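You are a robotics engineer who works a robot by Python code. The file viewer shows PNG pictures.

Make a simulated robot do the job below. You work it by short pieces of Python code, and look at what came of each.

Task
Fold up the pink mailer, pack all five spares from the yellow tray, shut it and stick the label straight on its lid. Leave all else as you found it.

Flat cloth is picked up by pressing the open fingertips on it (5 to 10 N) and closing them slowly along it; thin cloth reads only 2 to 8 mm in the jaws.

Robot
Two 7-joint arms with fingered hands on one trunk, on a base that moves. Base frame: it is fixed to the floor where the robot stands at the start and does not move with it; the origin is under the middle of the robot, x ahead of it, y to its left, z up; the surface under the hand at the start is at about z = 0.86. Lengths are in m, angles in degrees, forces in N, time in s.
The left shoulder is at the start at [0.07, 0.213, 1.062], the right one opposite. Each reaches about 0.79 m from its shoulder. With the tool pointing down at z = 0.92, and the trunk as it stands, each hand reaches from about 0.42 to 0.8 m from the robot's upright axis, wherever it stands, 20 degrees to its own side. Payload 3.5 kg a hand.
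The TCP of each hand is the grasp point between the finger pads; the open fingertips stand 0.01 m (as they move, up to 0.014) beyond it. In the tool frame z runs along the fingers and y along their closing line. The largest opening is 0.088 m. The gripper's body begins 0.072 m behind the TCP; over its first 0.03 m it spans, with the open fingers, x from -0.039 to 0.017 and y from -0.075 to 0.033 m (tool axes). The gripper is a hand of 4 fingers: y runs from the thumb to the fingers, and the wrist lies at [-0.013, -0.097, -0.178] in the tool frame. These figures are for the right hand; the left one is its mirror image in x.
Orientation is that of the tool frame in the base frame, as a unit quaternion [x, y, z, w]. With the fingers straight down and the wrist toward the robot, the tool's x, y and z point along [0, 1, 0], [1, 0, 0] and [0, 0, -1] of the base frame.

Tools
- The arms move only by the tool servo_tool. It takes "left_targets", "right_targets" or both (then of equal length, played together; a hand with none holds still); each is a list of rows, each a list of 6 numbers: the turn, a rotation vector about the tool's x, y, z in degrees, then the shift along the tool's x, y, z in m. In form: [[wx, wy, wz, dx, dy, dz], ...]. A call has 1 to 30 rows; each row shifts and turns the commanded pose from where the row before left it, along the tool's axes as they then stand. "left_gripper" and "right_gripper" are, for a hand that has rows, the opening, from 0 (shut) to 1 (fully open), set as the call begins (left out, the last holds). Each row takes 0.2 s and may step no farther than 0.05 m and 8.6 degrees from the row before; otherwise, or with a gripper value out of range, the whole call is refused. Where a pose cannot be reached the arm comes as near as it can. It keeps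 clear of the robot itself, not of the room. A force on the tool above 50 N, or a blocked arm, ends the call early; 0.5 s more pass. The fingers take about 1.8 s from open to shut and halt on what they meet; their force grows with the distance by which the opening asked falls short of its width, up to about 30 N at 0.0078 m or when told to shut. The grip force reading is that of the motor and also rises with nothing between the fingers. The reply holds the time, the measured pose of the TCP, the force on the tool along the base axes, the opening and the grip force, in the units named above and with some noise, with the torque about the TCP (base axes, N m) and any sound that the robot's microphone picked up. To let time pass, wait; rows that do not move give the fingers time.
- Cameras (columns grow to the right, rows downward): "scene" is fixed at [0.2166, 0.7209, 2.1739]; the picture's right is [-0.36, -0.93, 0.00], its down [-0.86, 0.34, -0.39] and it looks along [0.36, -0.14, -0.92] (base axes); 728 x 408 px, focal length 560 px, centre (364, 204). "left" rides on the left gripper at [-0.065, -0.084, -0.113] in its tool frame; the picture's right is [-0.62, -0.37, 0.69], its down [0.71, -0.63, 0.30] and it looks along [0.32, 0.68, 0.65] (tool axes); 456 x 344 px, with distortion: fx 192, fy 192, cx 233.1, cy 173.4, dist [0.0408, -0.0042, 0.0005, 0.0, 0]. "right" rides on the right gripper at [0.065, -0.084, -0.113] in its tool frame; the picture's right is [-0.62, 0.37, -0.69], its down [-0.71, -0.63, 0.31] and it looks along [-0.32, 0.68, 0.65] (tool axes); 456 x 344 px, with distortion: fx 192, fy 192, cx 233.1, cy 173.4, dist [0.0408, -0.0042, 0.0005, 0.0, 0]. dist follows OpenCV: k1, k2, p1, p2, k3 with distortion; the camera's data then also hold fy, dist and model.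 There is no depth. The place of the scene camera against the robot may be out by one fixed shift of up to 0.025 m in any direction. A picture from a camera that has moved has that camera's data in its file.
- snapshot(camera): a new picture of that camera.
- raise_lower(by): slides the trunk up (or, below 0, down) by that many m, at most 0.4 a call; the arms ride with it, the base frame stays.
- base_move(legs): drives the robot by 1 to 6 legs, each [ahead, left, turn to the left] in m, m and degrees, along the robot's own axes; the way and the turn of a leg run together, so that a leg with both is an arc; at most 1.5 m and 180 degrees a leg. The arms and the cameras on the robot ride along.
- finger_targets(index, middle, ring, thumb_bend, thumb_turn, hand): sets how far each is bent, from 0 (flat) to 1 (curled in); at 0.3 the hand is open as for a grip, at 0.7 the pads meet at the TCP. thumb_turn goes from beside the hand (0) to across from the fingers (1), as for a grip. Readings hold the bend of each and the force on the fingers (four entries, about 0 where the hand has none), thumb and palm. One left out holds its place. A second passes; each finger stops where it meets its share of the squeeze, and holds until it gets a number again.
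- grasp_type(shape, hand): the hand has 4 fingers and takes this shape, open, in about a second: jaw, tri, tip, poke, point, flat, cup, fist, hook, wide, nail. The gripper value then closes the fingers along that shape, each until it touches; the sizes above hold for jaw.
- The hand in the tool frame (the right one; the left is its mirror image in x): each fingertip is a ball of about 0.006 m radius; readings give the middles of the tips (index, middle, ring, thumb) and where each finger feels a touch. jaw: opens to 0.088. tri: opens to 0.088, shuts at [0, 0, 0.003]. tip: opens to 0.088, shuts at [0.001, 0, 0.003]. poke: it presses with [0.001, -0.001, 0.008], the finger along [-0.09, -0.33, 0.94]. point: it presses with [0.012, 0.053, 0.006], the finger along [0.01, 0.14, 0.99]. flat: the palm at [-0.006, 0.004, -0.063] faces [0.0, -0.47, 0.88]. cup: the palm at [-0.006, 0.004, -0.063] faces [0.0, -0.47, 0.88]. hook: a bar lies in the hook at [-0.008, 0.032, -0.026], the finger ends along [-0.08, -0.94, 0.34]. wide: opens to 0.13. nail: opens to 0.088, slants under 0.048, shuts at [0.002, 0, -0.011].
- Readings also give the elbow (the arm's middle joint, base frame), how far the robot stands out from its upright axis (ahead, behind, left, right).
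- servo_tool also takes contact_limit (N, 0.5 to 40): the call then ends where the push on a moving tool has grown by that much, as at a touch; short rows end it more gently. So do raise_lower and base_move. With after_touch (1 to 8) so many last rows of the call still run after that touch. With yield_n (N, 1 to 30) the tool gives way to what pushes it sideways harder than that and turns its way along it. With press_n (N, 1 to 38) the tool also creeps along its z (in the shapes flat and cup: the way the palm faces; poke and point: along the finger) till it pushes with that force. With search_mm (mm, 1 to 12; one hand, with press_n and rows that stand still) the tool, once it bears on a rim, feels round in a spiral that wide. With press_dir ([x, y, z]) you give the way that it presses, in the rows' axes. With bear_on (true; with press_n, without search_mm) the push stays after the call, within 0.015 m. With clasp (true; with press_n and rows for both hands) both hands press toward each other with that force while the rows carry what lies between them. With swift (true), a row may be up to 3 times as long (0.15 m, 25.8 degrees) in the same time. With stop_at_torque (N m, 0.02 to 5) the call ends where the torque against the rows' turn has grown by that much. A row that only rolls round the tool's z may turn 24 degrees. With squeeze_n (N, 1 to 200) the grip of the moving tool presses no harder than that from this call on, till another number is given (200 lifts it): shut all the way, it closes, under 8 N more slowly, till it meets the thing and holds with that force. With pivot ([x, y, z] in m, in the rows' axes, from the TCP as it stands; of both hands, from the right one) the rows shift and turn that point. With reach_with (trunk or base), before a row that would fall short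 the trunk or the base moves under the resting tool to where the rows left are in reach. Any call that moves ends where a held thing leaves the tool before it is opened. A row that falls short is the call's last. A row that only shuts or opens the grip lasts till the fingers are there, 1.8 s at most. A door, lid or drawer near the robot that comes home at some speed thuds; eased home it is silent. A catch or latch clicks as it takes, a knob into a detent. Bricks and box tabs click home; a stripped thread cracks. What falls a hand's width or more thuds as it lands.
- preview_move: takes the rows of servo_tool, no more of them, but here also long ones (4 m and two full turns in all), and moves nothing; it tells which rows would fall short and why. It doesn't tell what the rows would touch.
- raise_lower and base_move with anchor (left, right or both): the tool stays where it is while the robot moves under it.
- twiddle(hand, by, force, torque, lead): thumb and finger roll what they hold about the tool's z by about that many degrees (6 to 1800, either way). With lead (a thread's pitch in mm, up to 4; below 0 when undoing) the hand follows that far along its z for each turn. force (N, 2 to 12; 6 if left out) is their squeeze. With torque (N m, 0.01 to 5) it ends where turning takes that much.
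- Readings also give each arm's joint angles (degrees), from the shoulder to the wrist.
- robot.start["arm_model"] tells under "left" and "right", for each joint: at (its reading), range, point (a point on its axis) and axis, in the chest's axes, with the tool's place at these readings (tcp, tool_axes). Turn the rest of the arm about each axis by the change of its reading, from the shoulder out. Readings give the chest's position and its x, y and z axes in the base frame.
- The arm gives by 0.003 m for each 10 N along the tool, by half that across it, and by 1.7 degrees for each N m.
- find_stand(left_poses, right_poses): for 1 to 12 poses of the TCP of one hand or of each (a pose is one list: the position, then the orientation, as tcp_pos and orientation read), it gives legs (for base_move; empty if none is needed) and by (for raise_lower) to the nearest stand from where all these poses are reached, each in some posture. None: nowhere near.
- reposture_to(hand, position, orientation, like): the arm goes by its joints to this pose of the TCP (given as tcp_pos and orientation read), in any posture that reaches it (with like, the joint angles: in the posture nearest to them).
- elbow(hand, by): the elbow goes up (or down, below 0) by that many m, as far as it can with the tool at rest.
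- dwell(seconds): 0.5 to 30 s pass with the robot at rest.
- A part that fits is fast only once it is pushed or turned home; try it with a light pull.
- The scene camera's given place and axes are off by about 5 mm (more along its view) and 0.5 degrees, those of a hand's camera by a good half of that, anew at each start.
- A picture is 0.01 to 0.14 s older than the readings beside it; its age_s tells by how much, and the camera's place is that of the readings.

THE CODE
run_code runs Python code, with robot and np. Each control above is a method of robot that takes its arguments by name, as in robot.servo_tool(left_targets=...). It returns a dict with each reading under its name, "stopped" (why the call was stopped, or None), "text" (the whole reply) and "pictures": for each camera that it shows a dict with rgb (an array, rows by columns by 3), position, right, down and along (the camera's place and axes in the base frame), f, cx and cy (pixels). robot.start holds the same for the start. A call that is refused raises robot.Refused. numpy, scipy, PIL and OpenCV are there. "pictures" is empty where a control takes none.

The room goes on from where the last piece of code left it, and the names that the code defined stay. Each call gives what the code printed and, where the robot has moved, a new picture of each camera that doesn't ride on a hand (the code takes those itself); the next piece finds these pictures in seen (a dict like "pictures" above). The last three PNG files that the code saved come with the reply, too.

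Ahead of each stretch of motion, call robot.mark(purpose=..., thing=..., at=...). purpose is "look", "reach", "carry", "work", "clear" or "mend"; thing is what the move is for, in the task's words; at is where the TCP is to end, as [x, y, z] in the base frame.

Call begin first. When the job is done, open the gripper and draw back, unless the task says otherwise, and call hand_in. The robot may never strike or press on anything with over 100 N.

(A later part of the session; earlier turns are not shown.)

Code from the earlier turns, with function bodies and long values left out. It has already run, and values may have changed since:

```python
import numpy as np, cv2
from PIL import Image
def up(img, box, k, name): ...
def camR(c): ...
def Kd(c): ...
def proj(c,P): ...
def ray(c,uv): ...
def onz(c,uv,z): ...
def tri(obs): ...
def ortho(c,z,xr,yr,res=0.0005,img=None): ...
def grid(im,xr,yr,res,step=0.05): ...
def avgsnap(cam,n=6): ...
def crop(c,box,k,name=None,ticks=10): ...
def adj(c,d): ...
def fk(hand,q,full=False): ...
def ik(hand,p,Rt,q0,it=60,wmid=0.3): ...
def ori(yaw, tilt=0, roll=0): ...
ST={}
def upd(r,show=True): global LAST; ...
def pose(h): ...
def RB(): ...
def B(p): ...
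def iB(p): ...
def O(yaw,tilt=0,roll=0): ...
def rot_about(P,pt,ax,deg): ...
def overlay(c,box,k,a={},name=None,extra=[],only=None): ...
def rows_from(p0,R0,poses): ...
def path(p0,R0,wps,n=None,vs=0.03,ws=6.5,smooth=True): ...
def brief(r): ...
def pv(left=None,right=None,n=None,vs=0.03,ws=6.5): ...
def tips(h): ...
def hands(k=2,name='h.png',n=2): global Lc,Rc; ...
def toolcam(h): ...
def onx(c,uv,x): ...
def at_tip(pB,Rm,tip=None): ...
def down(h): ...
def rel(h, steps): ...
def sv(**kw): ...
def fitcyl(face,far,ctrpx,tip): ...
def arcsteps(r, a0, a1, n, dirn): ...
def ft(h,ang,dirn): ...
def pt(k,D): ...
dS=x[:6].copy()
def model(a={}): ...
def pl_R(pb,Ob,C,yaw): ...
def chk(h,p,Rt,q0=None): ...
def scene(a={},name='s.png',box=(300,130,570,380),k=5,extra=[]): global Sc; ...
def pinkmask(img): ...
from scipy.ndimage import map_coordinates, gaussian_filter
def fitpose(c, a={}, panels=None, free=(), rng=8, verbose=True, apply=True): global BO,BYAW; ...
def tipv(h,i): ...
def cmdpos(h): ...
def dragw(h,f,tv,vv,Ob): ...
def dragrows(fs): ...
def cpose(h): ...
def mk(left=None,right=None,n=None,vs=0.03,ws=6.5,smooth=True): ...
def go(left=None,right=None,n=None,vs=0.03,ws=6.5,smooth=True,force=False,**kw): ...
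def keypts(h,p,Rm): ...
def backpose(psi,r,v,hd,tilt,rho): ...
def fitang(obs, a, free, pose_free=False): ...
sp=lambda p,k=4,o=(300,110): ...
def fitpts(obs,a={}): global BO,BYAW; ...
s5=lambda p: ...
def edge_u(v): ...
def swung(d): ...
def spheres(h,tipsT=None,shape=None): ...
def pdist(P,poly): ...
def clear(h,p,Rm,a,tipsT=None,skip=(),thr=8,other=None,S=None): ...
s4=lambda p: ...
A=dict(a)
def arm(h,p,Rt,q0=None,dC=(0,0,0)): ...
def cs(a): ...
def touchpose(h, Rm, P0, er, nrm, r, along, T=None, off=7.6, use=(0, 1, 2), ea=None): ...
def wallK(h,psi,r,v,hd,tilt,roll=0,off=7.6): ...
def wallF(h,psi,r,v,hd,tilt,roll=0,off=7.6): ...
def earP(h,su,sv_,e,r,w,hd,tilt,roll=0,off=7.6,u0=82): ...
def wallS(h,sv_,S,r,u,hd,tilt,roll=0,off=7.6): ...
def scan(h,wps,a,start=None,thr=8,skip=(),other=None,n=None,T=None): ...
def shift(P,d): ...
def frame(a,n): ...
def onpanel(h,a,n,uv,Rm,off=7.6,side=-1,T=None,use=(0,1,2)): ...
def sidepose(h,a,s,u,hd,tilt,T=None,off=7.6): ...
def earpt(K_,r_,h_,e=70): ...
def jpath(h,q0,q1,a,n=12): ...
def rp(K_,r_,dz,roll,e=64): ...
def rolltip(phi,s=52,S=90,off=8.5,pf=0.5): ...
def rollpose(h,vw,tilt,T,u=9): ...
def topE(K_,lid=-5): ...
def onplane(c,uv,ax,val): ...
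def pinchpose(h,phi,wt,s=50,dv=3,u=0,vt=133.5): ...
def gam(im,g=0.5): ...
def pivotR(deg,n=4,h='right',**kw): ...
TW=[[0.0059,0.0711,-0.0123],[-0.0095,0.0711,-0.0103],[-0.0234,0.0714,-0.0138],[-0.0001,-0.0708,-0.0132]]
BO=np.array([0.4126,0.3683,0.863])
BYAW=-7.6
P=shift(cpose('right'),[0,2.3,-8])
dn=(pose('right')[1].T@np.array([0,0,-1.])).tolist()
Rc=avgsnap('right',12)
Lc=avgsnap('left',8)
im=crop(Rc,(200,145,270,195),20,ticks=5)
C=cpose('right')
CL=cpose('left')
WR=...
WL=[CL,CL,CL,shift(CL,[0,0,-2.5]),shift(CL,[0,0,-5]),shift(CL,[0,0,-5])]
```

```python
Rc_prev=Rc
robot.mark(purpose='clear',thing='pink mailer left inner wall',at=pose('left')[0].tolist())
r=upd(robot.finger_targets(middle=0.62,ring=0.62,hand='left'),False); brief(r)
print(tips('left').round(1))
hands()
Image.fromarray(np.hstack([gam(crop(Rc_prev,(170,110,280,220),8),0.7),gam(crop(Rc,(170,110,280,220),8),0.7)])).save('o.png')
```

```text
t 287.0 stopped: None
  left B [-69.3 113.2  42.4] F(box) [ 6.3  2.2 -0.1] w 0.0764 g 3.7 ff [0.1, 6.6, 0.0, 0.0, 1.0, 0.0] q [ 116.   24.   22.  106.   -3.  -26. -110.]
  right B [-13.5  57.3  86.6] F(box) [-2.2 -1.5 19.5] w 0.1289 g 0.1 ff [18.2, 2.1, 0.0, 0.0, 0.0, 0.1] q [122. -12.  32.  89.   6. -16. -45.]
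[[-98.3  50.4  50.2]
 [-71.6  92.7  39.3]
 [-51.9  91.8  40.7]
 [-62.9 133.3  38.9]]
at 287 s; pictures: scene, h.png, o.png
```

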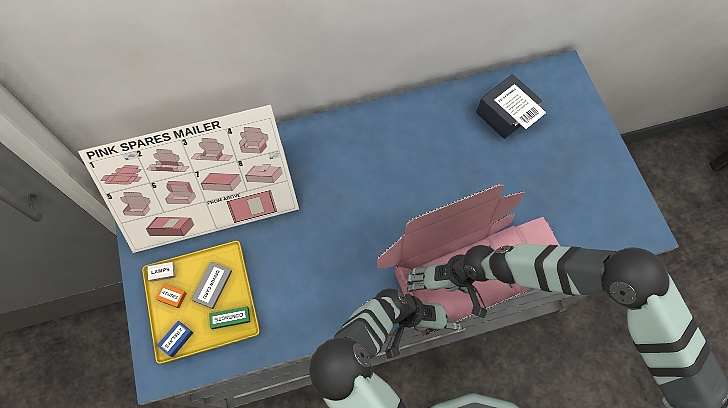

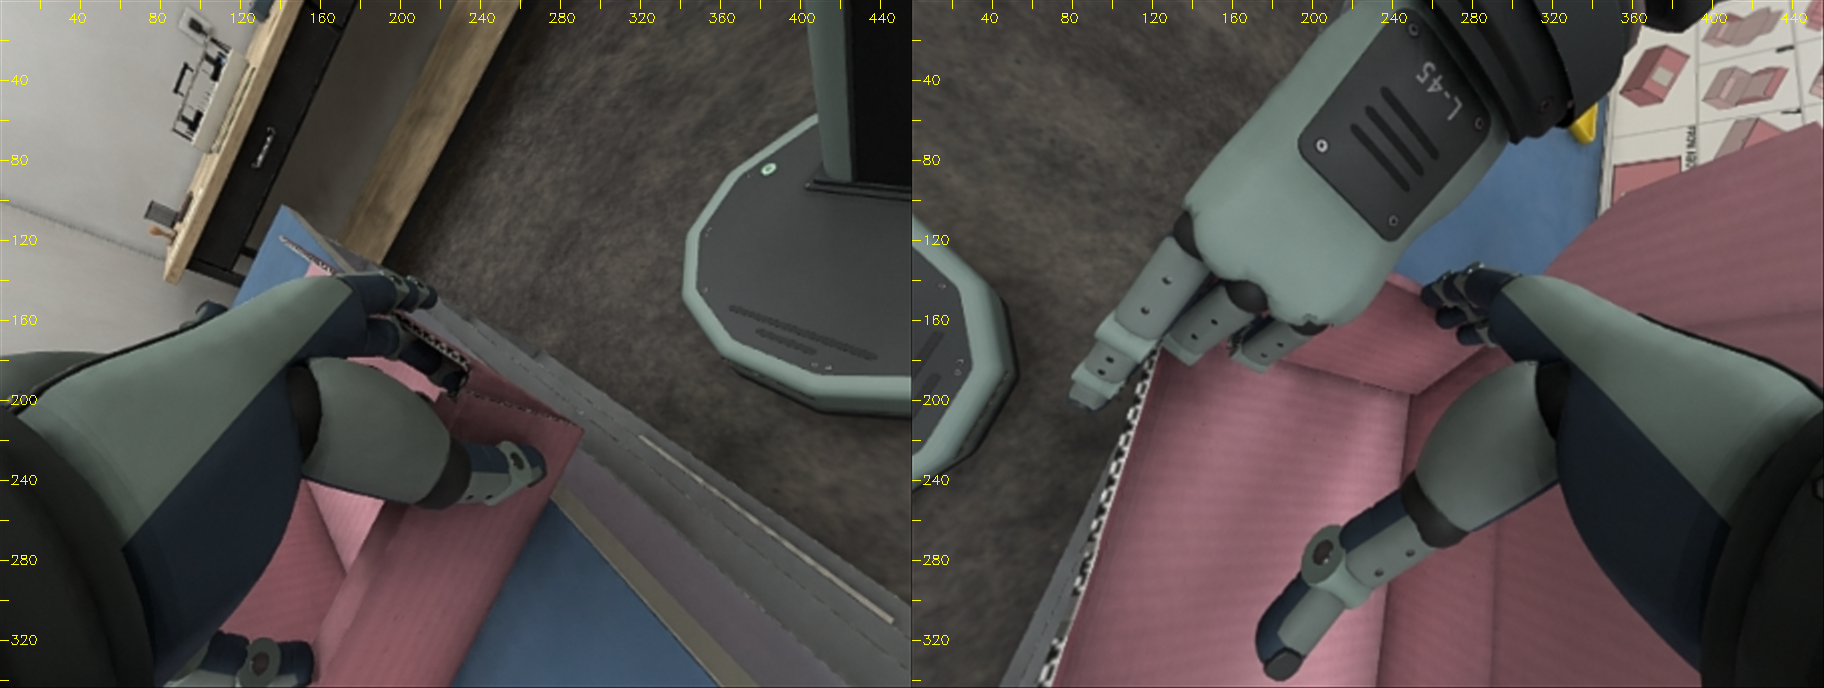

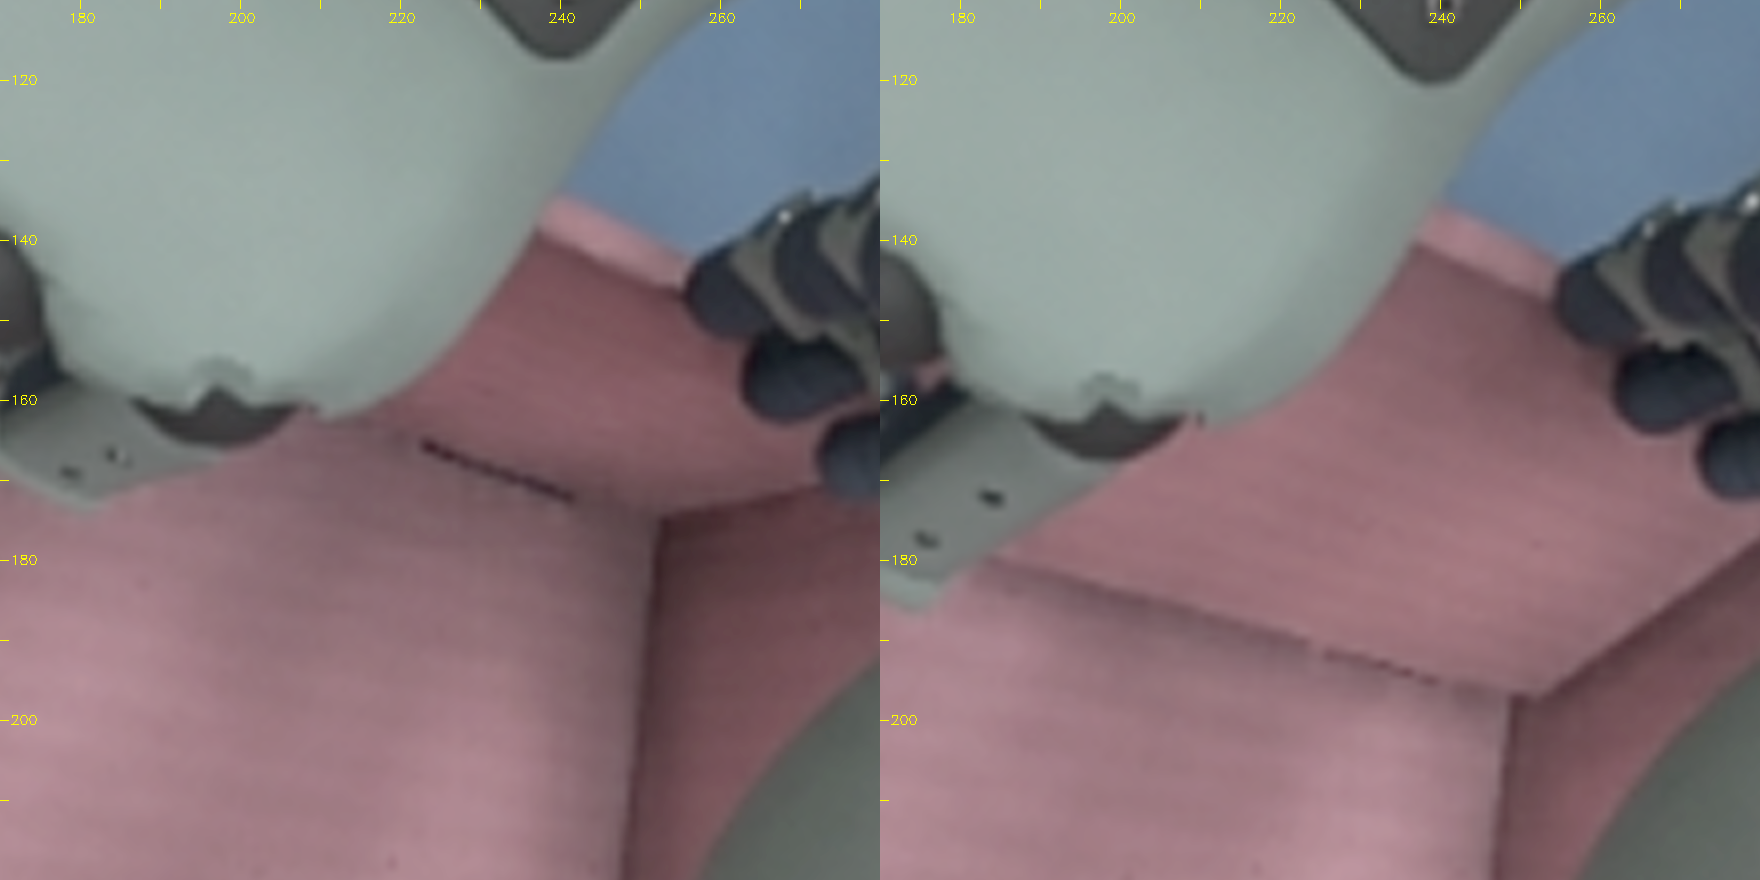

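```python
Rc=avgsnap('right',10); Lc=avgsnap('left',10); Sc=adj(avgsnap('scene',6),dS)
a=fitpose(Sc,dict(A,K=85,lid=0),panels=['SR','pR','IR','eKR','dR','T','dL'],free=('K','lid','dL'),apply=False,rng=5)
overlay(Sc,(370,170,600,350),6,a,name='s.png')
Image.fromarray(np.hstack([gam(crop(Lc,(130,244,230,344),8,ticks=5),0.6),gam(crop(Lc,(200,160,300,260),8,ticks=5),0.6)])).save('o.png')
print(tips('right').round(1),ST['right_touch'],ST['left_touch'])
```

```text
fit [-1.9 -1.3  0.8 85.2  0.3 12.6] n 94 med 0.14
[[ 18.3 121.7  80.6]
 [ 31.2 114.8  79. ]
 [ 43.4 108.1  81.8]
 [-46.3   1.8 116.8]] [[0.0037, 0.0729, -0.009], [-0.0062, 0.0753, -0.0086], None, None] [None, [-0.0004, 0.043, -0.0274], None, [0.0007, -0.0148, 0.0039]]
at 287 s; pictures: s.png, o.png
```

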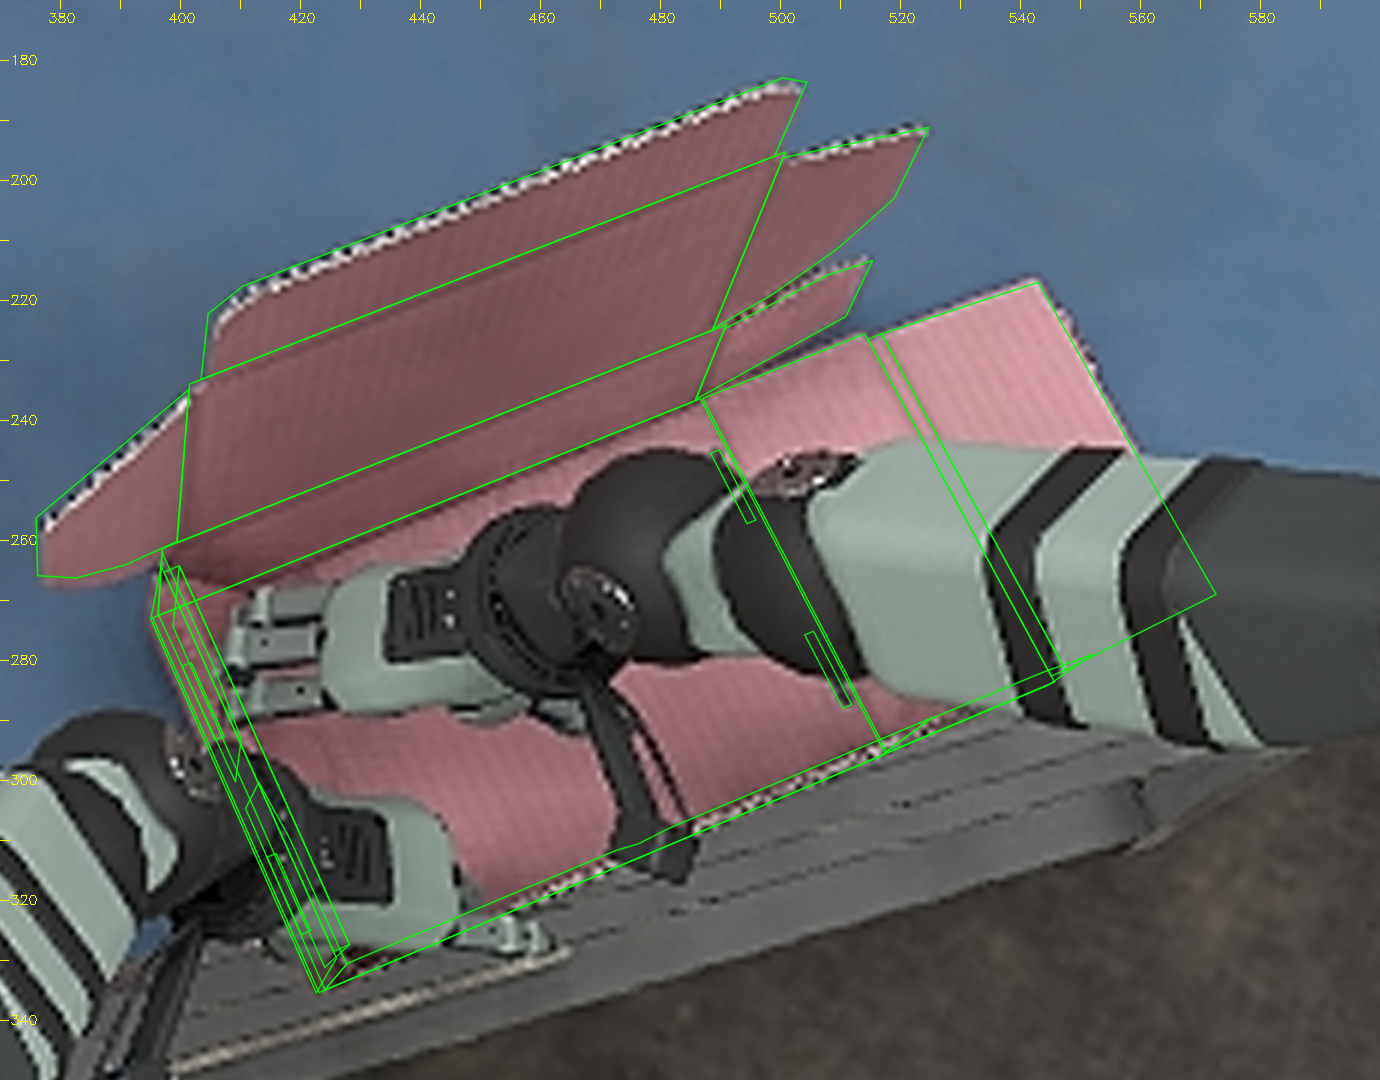

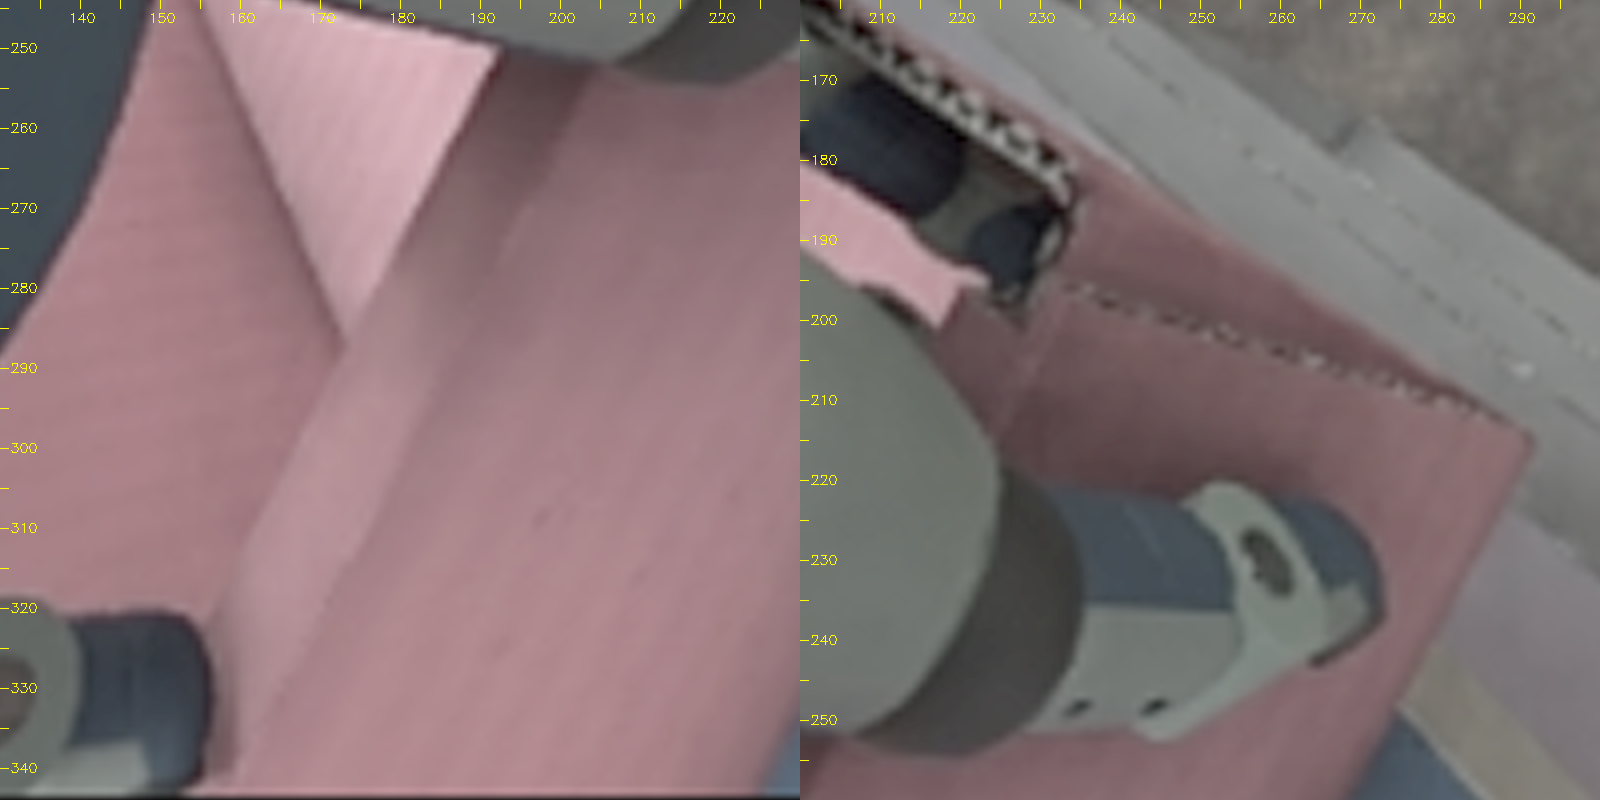

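```python
BO=BO+np.array([-0.0012,-0.001,0]); BYAW+=0.6; A.update(K=85.2,lid=0.3,dL=12.6,F=84)
P=(B([-64.5,114,44]),O(-102,-1))
print(iB(P[0]+np.array(ST['left_fingertips'])@P[1].T).round(1))
print(clear('left',*P,A,thr=0,other=('right',*pose('right'))))
robot.mark(purpose='mend',thing='pink mailer front wall',at=P[0].tolist())
go(left=[P],n=4,smooth=False)
print(tips('left').round(1),ST['left_touch'],tips('right').round(1))
Rc=avgsnap('right',6); Lc=avgsnap('left',6); Sc=adj(avgsnap('scene',6),dS)
a=fitpose(Sc,A,panels=['SR','pR','IR','eKR','dR','T','dL'],free=('K','lid'),apply=False,rng=5)
Image.fromarray(np.hstack([gam(crop(Lc,(110,244,210,344),8,ticks=5),0.6),gam(crop(Lc,(200,160,300,260),8,ticks=5),0.6)])).save('o.png')
hands()
```

```text
[[-84.9  47.9  51.6]
 [-64.1  93.4  40.8]
 [-44.4  95.1  42.4]
 [-60.9 134.8  40.6]]
{'F:f0': -5, 'hand:palm/palm': 25}
t 288.3 stopped: None
  left B [-66.2 113.4  45.2] F(box) [-1.3  0.5 -0.8] w 0.0767 g 1.6 ff [1.1, 0.8, 0.1, 0.0, 0.9, 0.0] q [ 116.   26.   22.  109.   -3.  -20. -105.]
  right B [-11.7  58.   86.4] F(box) [-1.2  0.6 17. ] w 0.1293 g 0.2 ff [17.5, 2.3, 0.0, 0.1, 0.1, 0.1] q [121. -12.  32.  89.   7. -17. -45.]
  > left joints allow a turn about the tool's z of: [70.0, -80.0]
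[[-88.2  47.4  53. ]
 [-63.9  95.3  41.4]
 [-46.2  94.4  43.7]
 [-63.2 134.   40.3]] [[-0.0022, 0.0546, -0.0296], [0.0045, 0.0132, 0.008], None, [-0.0001, -0.0149, 0.0043]] [[ 21.5 122.6  81.1]
 [ 34.5 113.9  78.9]
 [ 45.8 108.   81.5]
 [-45.3   3.  116.6]]
fit [-0.7 -0.3  0.2 85.3  0. ] n 94 med 0.12
at 288 s; pictures: scene, o.png, h.png
```

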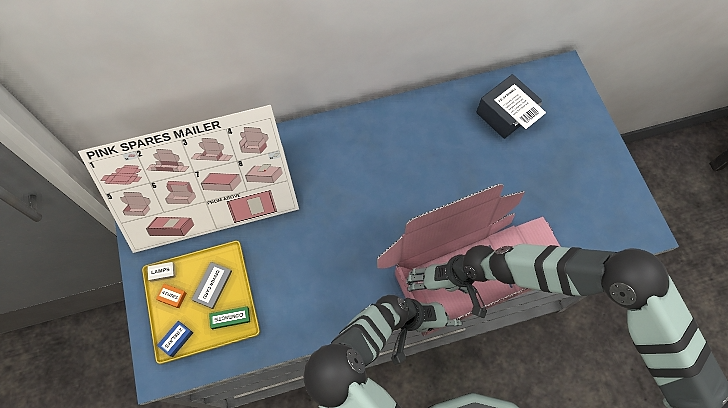

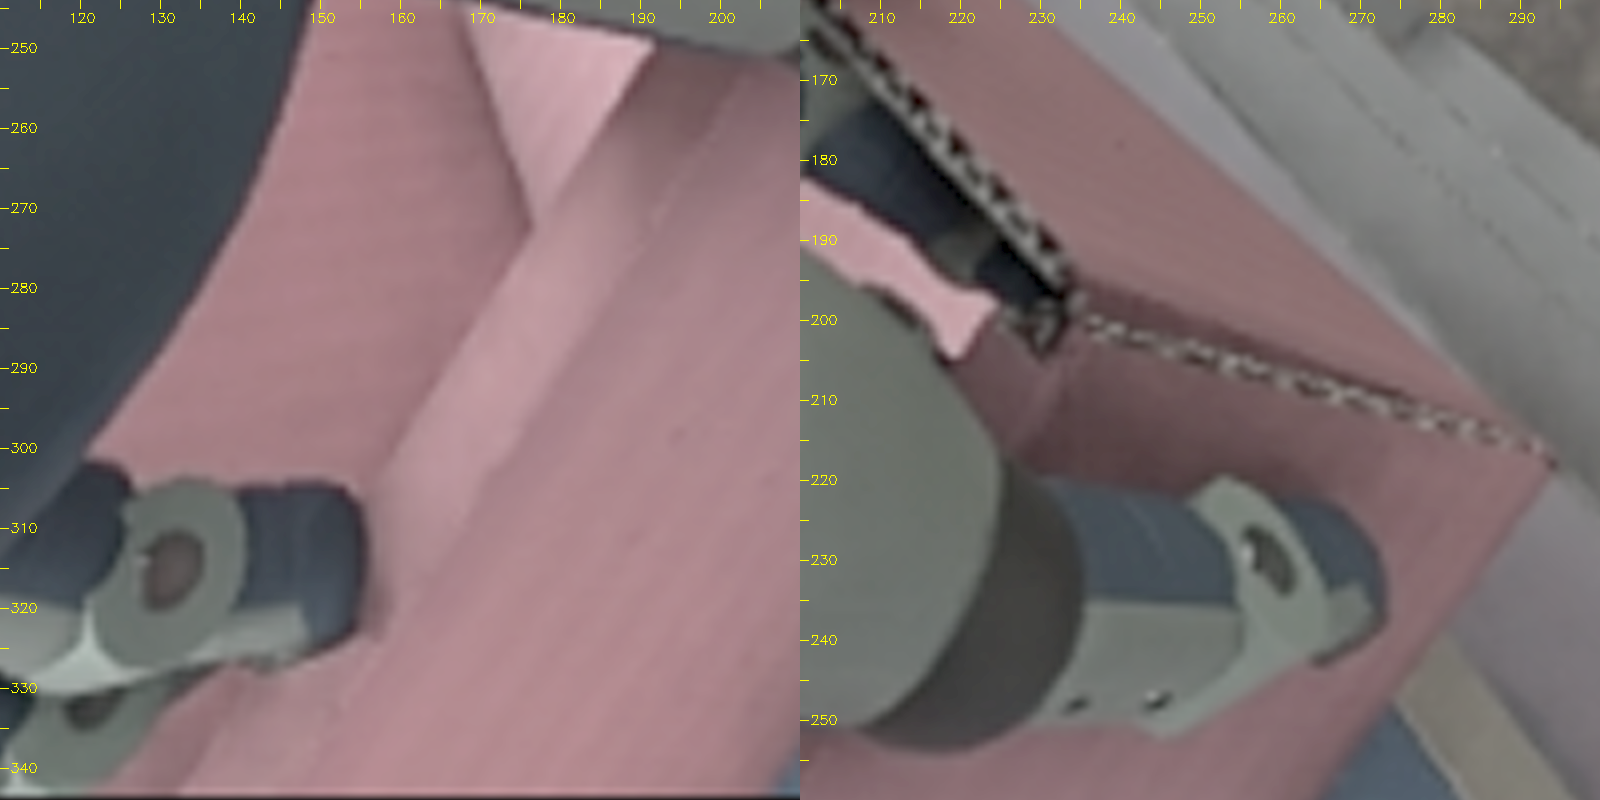

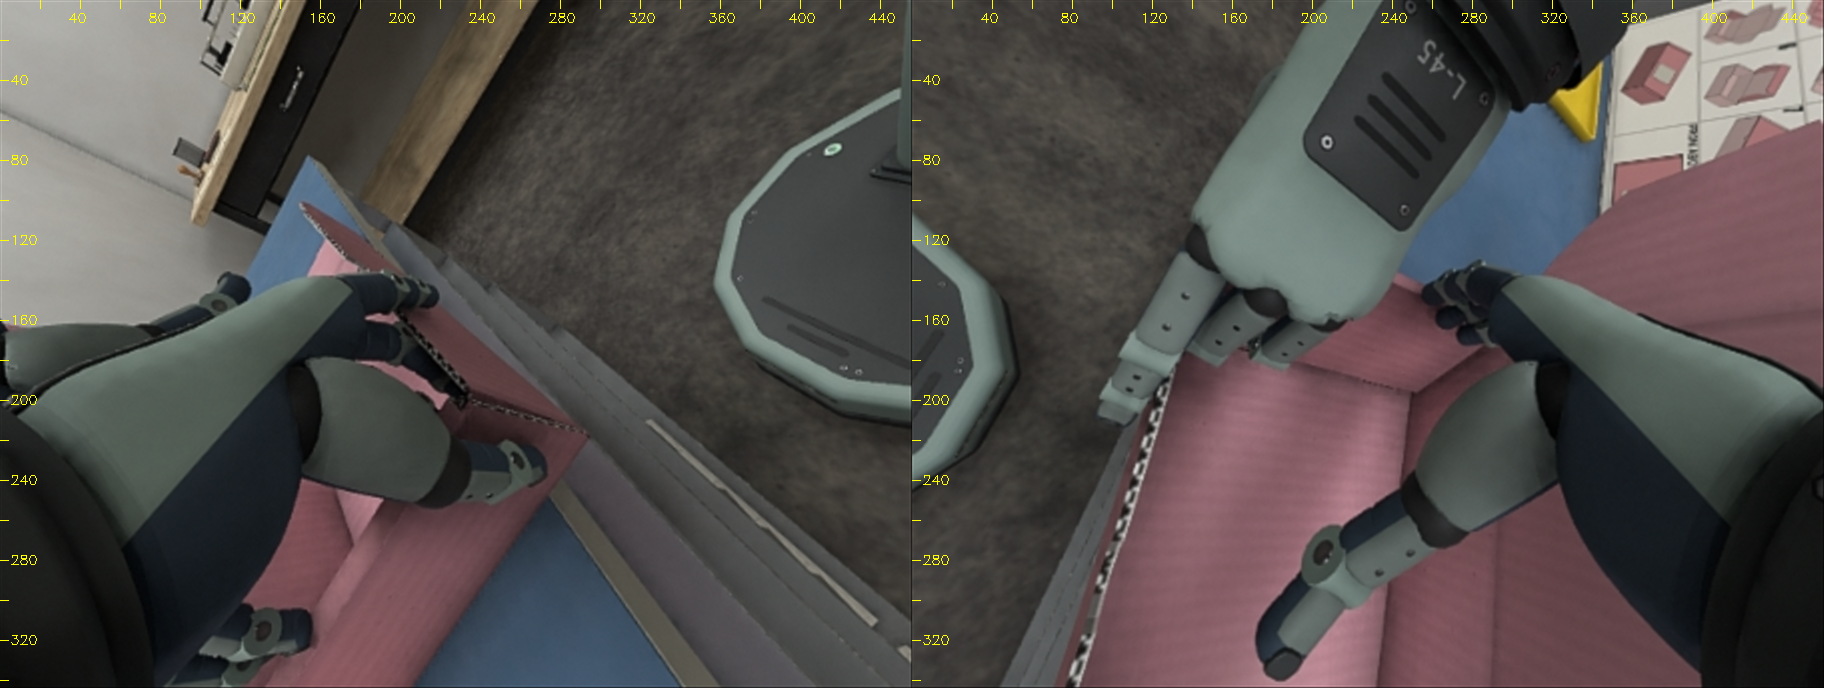

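```python
dn=(pose('right')[1].T@(RB()@np.array([0,-0.12,-1.]))); dn=(dn/np.linalg.norm(dn)).tolist()
robot.mark(purpose='work',thing='pink mailer left side wall top',at=pose('right')[0].tolist())
sv(right_targets=[[0]*6]*3,press_n=32,press_dir=dn,bear_on=True)
print(tips('left').round(1),tips('right').round(1),ST['right_touch'])
Rc=avgsnap('right',6); Lc=avgsnap('left',6); Sc=adj(avgsnap('scene',6),dS)
a=fitpose(Sc,A,panels=['SR','pR','IR','eKR','dR','T','dL'],free=('K','lid'),apply=False,rng=5)
Image.fromarray(np.hstack([gam(crop(Lc,(110,244,210,344),8,ticks=5),0.6),gam(crop(Lc,(200,160,300,260),8,ticks=5),0.6)])).save('o.png')
Image.fromarray(gam(crop(Rc,(170,110,290,220),8),0.7)).save('z.png')
```

```text
t 289.4 stopped: None
  left B [-67.  113.   46.2] F(box) [-1.5  2.3 -0.5] w 0.0772 g 2.2 ff [0.8, 0.8, 0.1, 0.1, 1.9, 0.0] q [ 116.   26.   22.  108.   -3.  -20. -105.]
  right B [-11.4  58.1  81.7] F(box) [-3.8 -4.  28.6] w 0.1298 g 0.0 ff [26.0, 2.6, 0.1, 0.0, 0.0, 0.0] q [120. -11.  31.  89.   5. -15. -46.]
  > right joints allow a turn about the tool's z of: [30.0, -70.0]
[[-89.   47.   53.9]
 [-61.8  99.9  43.1]
 [-47.   94.   44.7]
 [-63.2 134.9  41.4]] [[ 21.4 125.   79. ]
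 [ 33.6 115.8  76.3]
 [ 45.8 108.6  78.9]
 [-44.7   1.4 111.1]] [[0.0037, 0.0746, -0.0116], [-0.0047, 0.0772, -0.0101], None, None]
fit [ 0.9  4.   0.4 86.7 -1.3] n 84 med 0.17
at 289 s; pictures: scene, o.png, z.png
```

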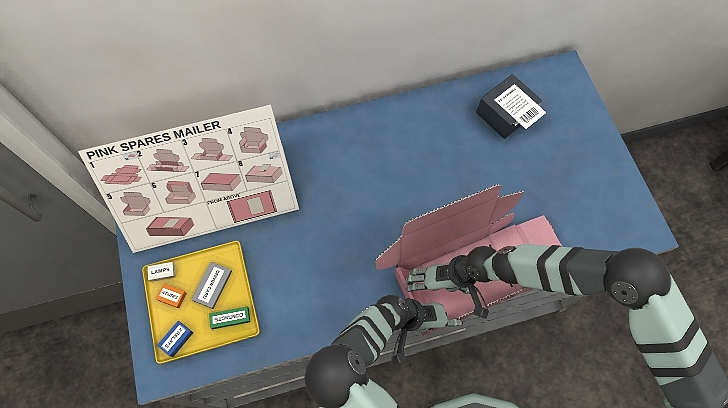

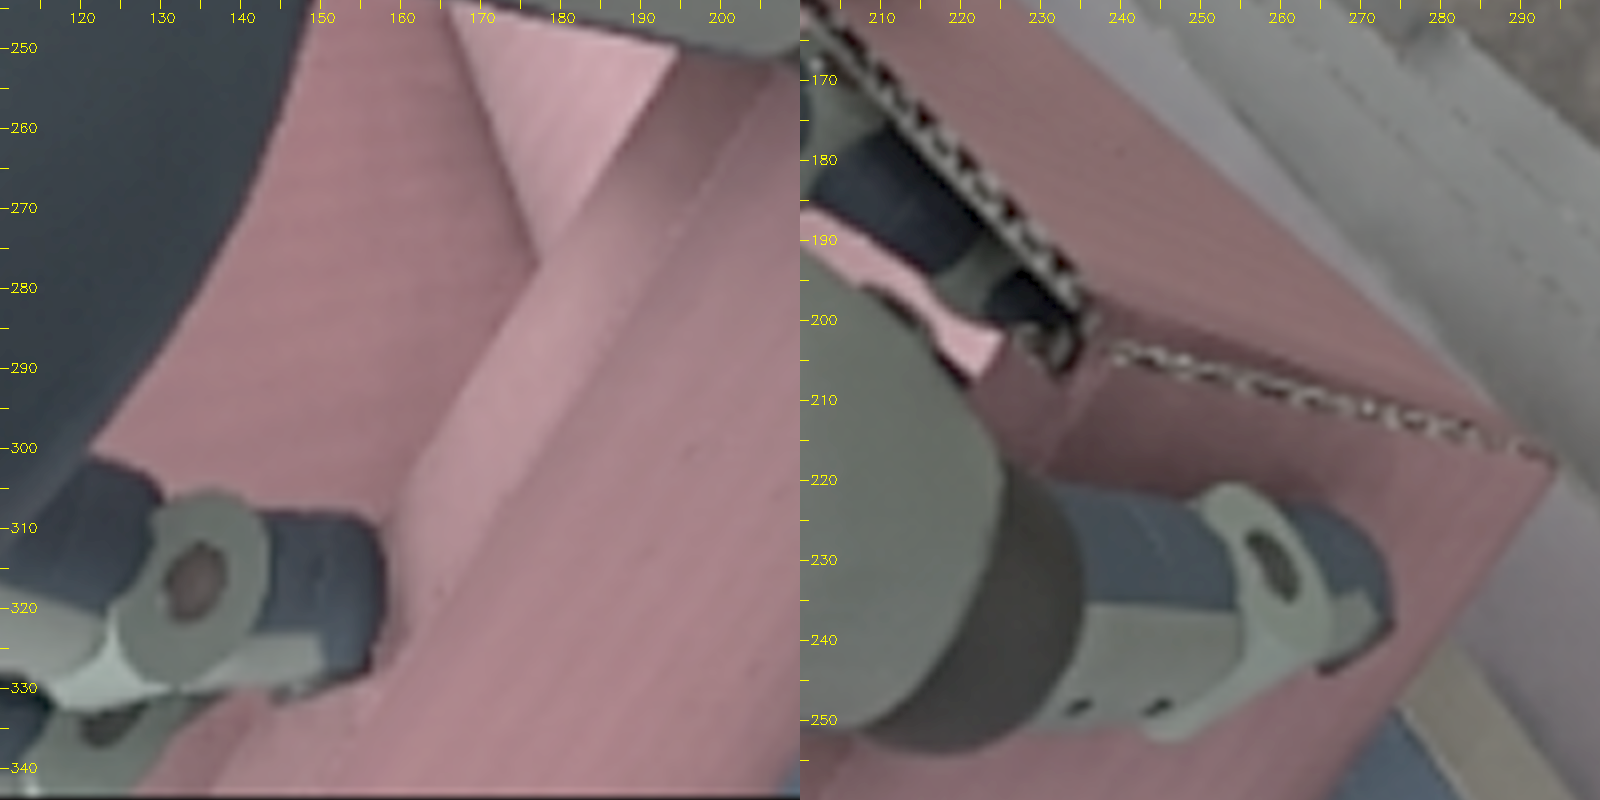

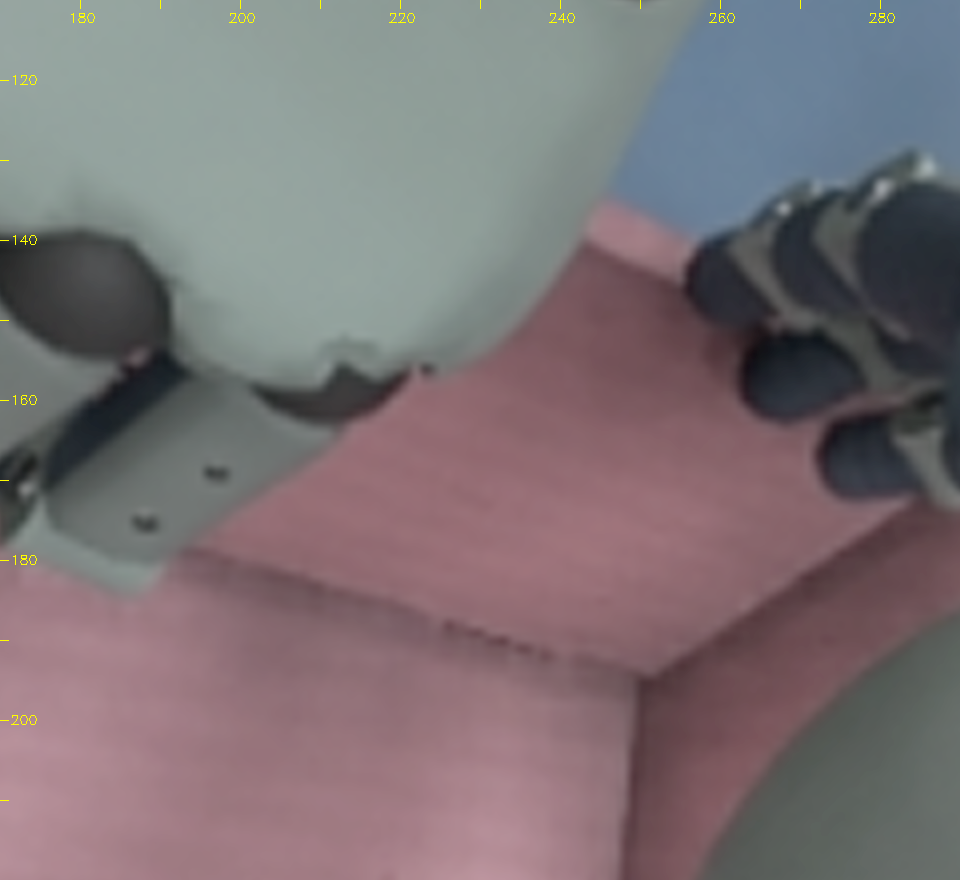

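```python
Rc=avgsnap('right',16); Lc=avgsnap('left',16)
def prof(c,u0,vs,w_=76,du=6):
    g=c['rgb'].astype(float); out=[]
    for v_ in vs:
        uv=proj(c,B(np.array([[u_,v_,w_] for u_ in np.linspace(u0-du,u0+du,9)])))
        out.append([map_coordinates(g[...,k],[uv[:,1],uv[:,0]],order=3).mean() for k in (0,2)])
    return np.array(out)
vs=np.arange(112,140,0.75)
pl=prof(Lc,-2,vs); pl2=prof(Lc,-22,vs); pr=prof(Rc,7,vs,du=2)
print(iB(Lc['position']).round(1),iB(Rc['position']).round(1))
for v_,a_,b_,c_ in zip(vs,pl,pl2,pr): print(v_,a_.round(0),b_.round(0),c_.round(0))
Image.fromarray(np.hstack([gam(crop(Lc,(212,188,248,224),22,ticks=2),0.5),gam(crop(Rc,(236,124,272,160),22,ticks=2),0.7)])).save('o.png')
```

```text
[-112.4  207.3  158.8] [-96.3  42.9 211.9]
112.0 [107.  73.] [129. 104.] [84. 57.]
112.75 [109.  75.] [133. 105.] [83. 57.]
113.5 [110.  76.] [141. 112.] [84. 58.]
114.25 [110.  76.] [147. 116.] [85. 58.]
115.0 [110.  75.] [153. 120.] [84. 58.]
115.75 [110.  76.] [155. 121.] [83. 57.]
116.5 [109.  75.] [157. 121.] [81. 55.]
117.25 [109.  75.] [165. 127.] [79. 54.]
118.0 [109.  75.] [173. 133.] [78. 54.]
118.75 [108.  74.] [174. 133.] [78. 55.]
119.5 [108.  74.] [173. 132.] [79. 55.]
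120.25 [107.  73.] [171. 130.] [78. 55.]
121.0 [108.  73.] [170. 129.] [78. 55.]
121.75 [110.  75.] [171. 131.] [78. 56.]
122.5 [110.  75.] [174. 134.] [77. 56.]
123.25 [108.  73.] [177. 138.] [76. 55.]
124.0 [114.  77.] [166. 130.] [74. 53.]
124.75 [135.  98.] [126.  93.] [73. 51.]
125.5 [149. 111.] [102.  71.] [82. 59.]
126.25 [150. 112.] [104.  75.] [103.  77.]
127.0 [153. 113.] [108.  78.] [120.  93.]
127.75 [155. 115.] [111.  81.] [126.  98.]
128.5 [157. 116.] [113.  83.] [128.  98.]
129.25 [157. 116.] [116.  84.] [128.  99.]
130.0 [156. 115.] [116.  85.] [126.  99.]
130.75 [155. 115.] [117.  85.] [122.  99.]
131.5 [154. 114.] [117.  85.] [114. 100.]
132.25 [154. 114.] [117.  85.] [103. 101.]
133.0 [153. 114.] [118.  86.] [ 92. 103.]
133.75 [152. 114.] [119.  87.] [ 84. 106.]
134.5 [146. 109.] [119.  87.] [ 80. 109.]
135.25 [136. 100.] [119.  88.] [ 79. 110.]
136.0 [125.  91.] [113.  83.] [ 79. 110.]
136.75 [122.  89.] [111.  81.] [ 80. 109.]
137.5 [124.  90.] [113.  84.] [ 81. 109.]
138.25 [126.  91.] [116.  85.] [ 83. 109.]
139.0 [127.  92.] [118.  87.] [ 84. 108.]
139.75 [129.  93.] [120.  88.] [ 85. 107.]
at 289 s; pictures: o.png
```

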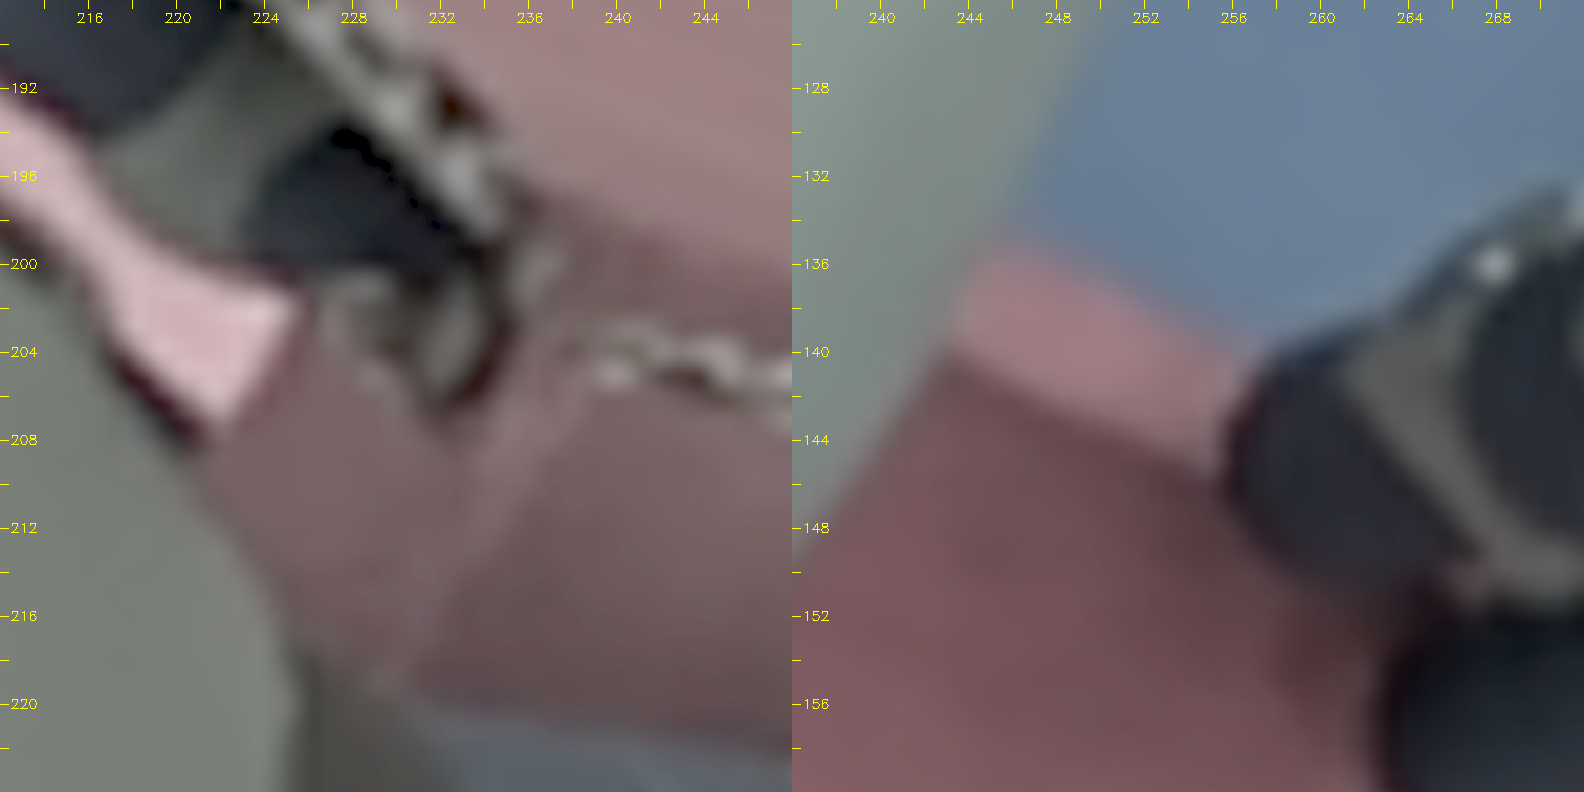

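```python
Tm=np.array([-0.0095,0.0711,-0.0103])
W=[at_tip([32,113,100],O(64,-18),Tm),at_tip([30,80,190],O(52,-19),Tm),at_tip([55,10,300],O(25,-21),Tm),at_tip([95,-12,322],O(17,-22),Tm),at_tip([132,-15,316],O(15,-22),Tm),at_tip([135,-15,283],O(15,-22),Tm)]
scan('right',W,dict(A,K=84.5),thr=9,other=('left',*pose('left')),T=TW)
robot.mark(purpose='mend',thing='pink mailer back wall',at=W[-1][0].tolist())
go(right=W[:1],n=2)
go(right=W[1:],vs=0.035)
print(tips('right').round(1),tips('left').round(1),ST['left_bend'])
Rc=avgsnap('right',6); Sc=adj(avgsnap('scene',6),dS)
overlay(Sc,(370,170,600,350),6,dict(A,K=84.5),name='s.png'); hands()
```

```text
r 0 {'pL:f0': 9, 'pL:f1': 8, 'IL:f0': 9, 'IL:f1': 8}
t 290.5 stopped: None
  left B [-64.  114.8  44.6] F(box) [-0.2  0.7  0.7] w 0.0763 g 1.4 ff [0.7, 1.2, 0.0, 0.0, 1.2, 0.1] q [ 117.   26.   22.  109.   -3.  -20. -105.]
  right B [ -7.4  57.3 115.4] F(box) [-0.2  0.2  0.8] w 0.1284 g 0.1 ff [0.1, 0.0, 0.1, 0.0, 0.1, 0.1] q [125. -16.  31.  82.   9. -31. -46.]
  > right joints allow a turn about the tool's z of: [10.0, -60.0]
t 293.4 stopped: None
  left B [-64.3 114.7  44.5] F(box) [-0.3 -0.5  0.1] w 0.0763 g 1.5 ff [0.8, 1.2, 0.0, 0.0, 0.9, 0.1] q [ 117.   26.   22.  109.   -3.  -20. -106.]
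  right B [ 63.6 -24.4 298.4] F(box) [-0.5  1.3  1.2] w 0.1295 g 0.1 ff [0.1, 0.0, 0.1, 0.1, 0.1, 0.0] q [139.  -9.  29.  68.  24. -54. -17.]
  > right joints allow a turn about the tool's z of: [10.0, -60.0]
[[128.3  -1.3 283.5]
 [133.  -14.6 281.7]
 [138.6 -27.9 284.4]
 [  5.6 -39.7 336.4]] [[-86.1  47.6  53.5]
 [-59.7 103.   41. ]
 [-44.3  95.8  42.9]
 [-62.2 135.8  40.6]] [0.13, 0.65, 0.63, 0.64, 0.99]
at 293 s; pictures: scene, s.png, h.png
```

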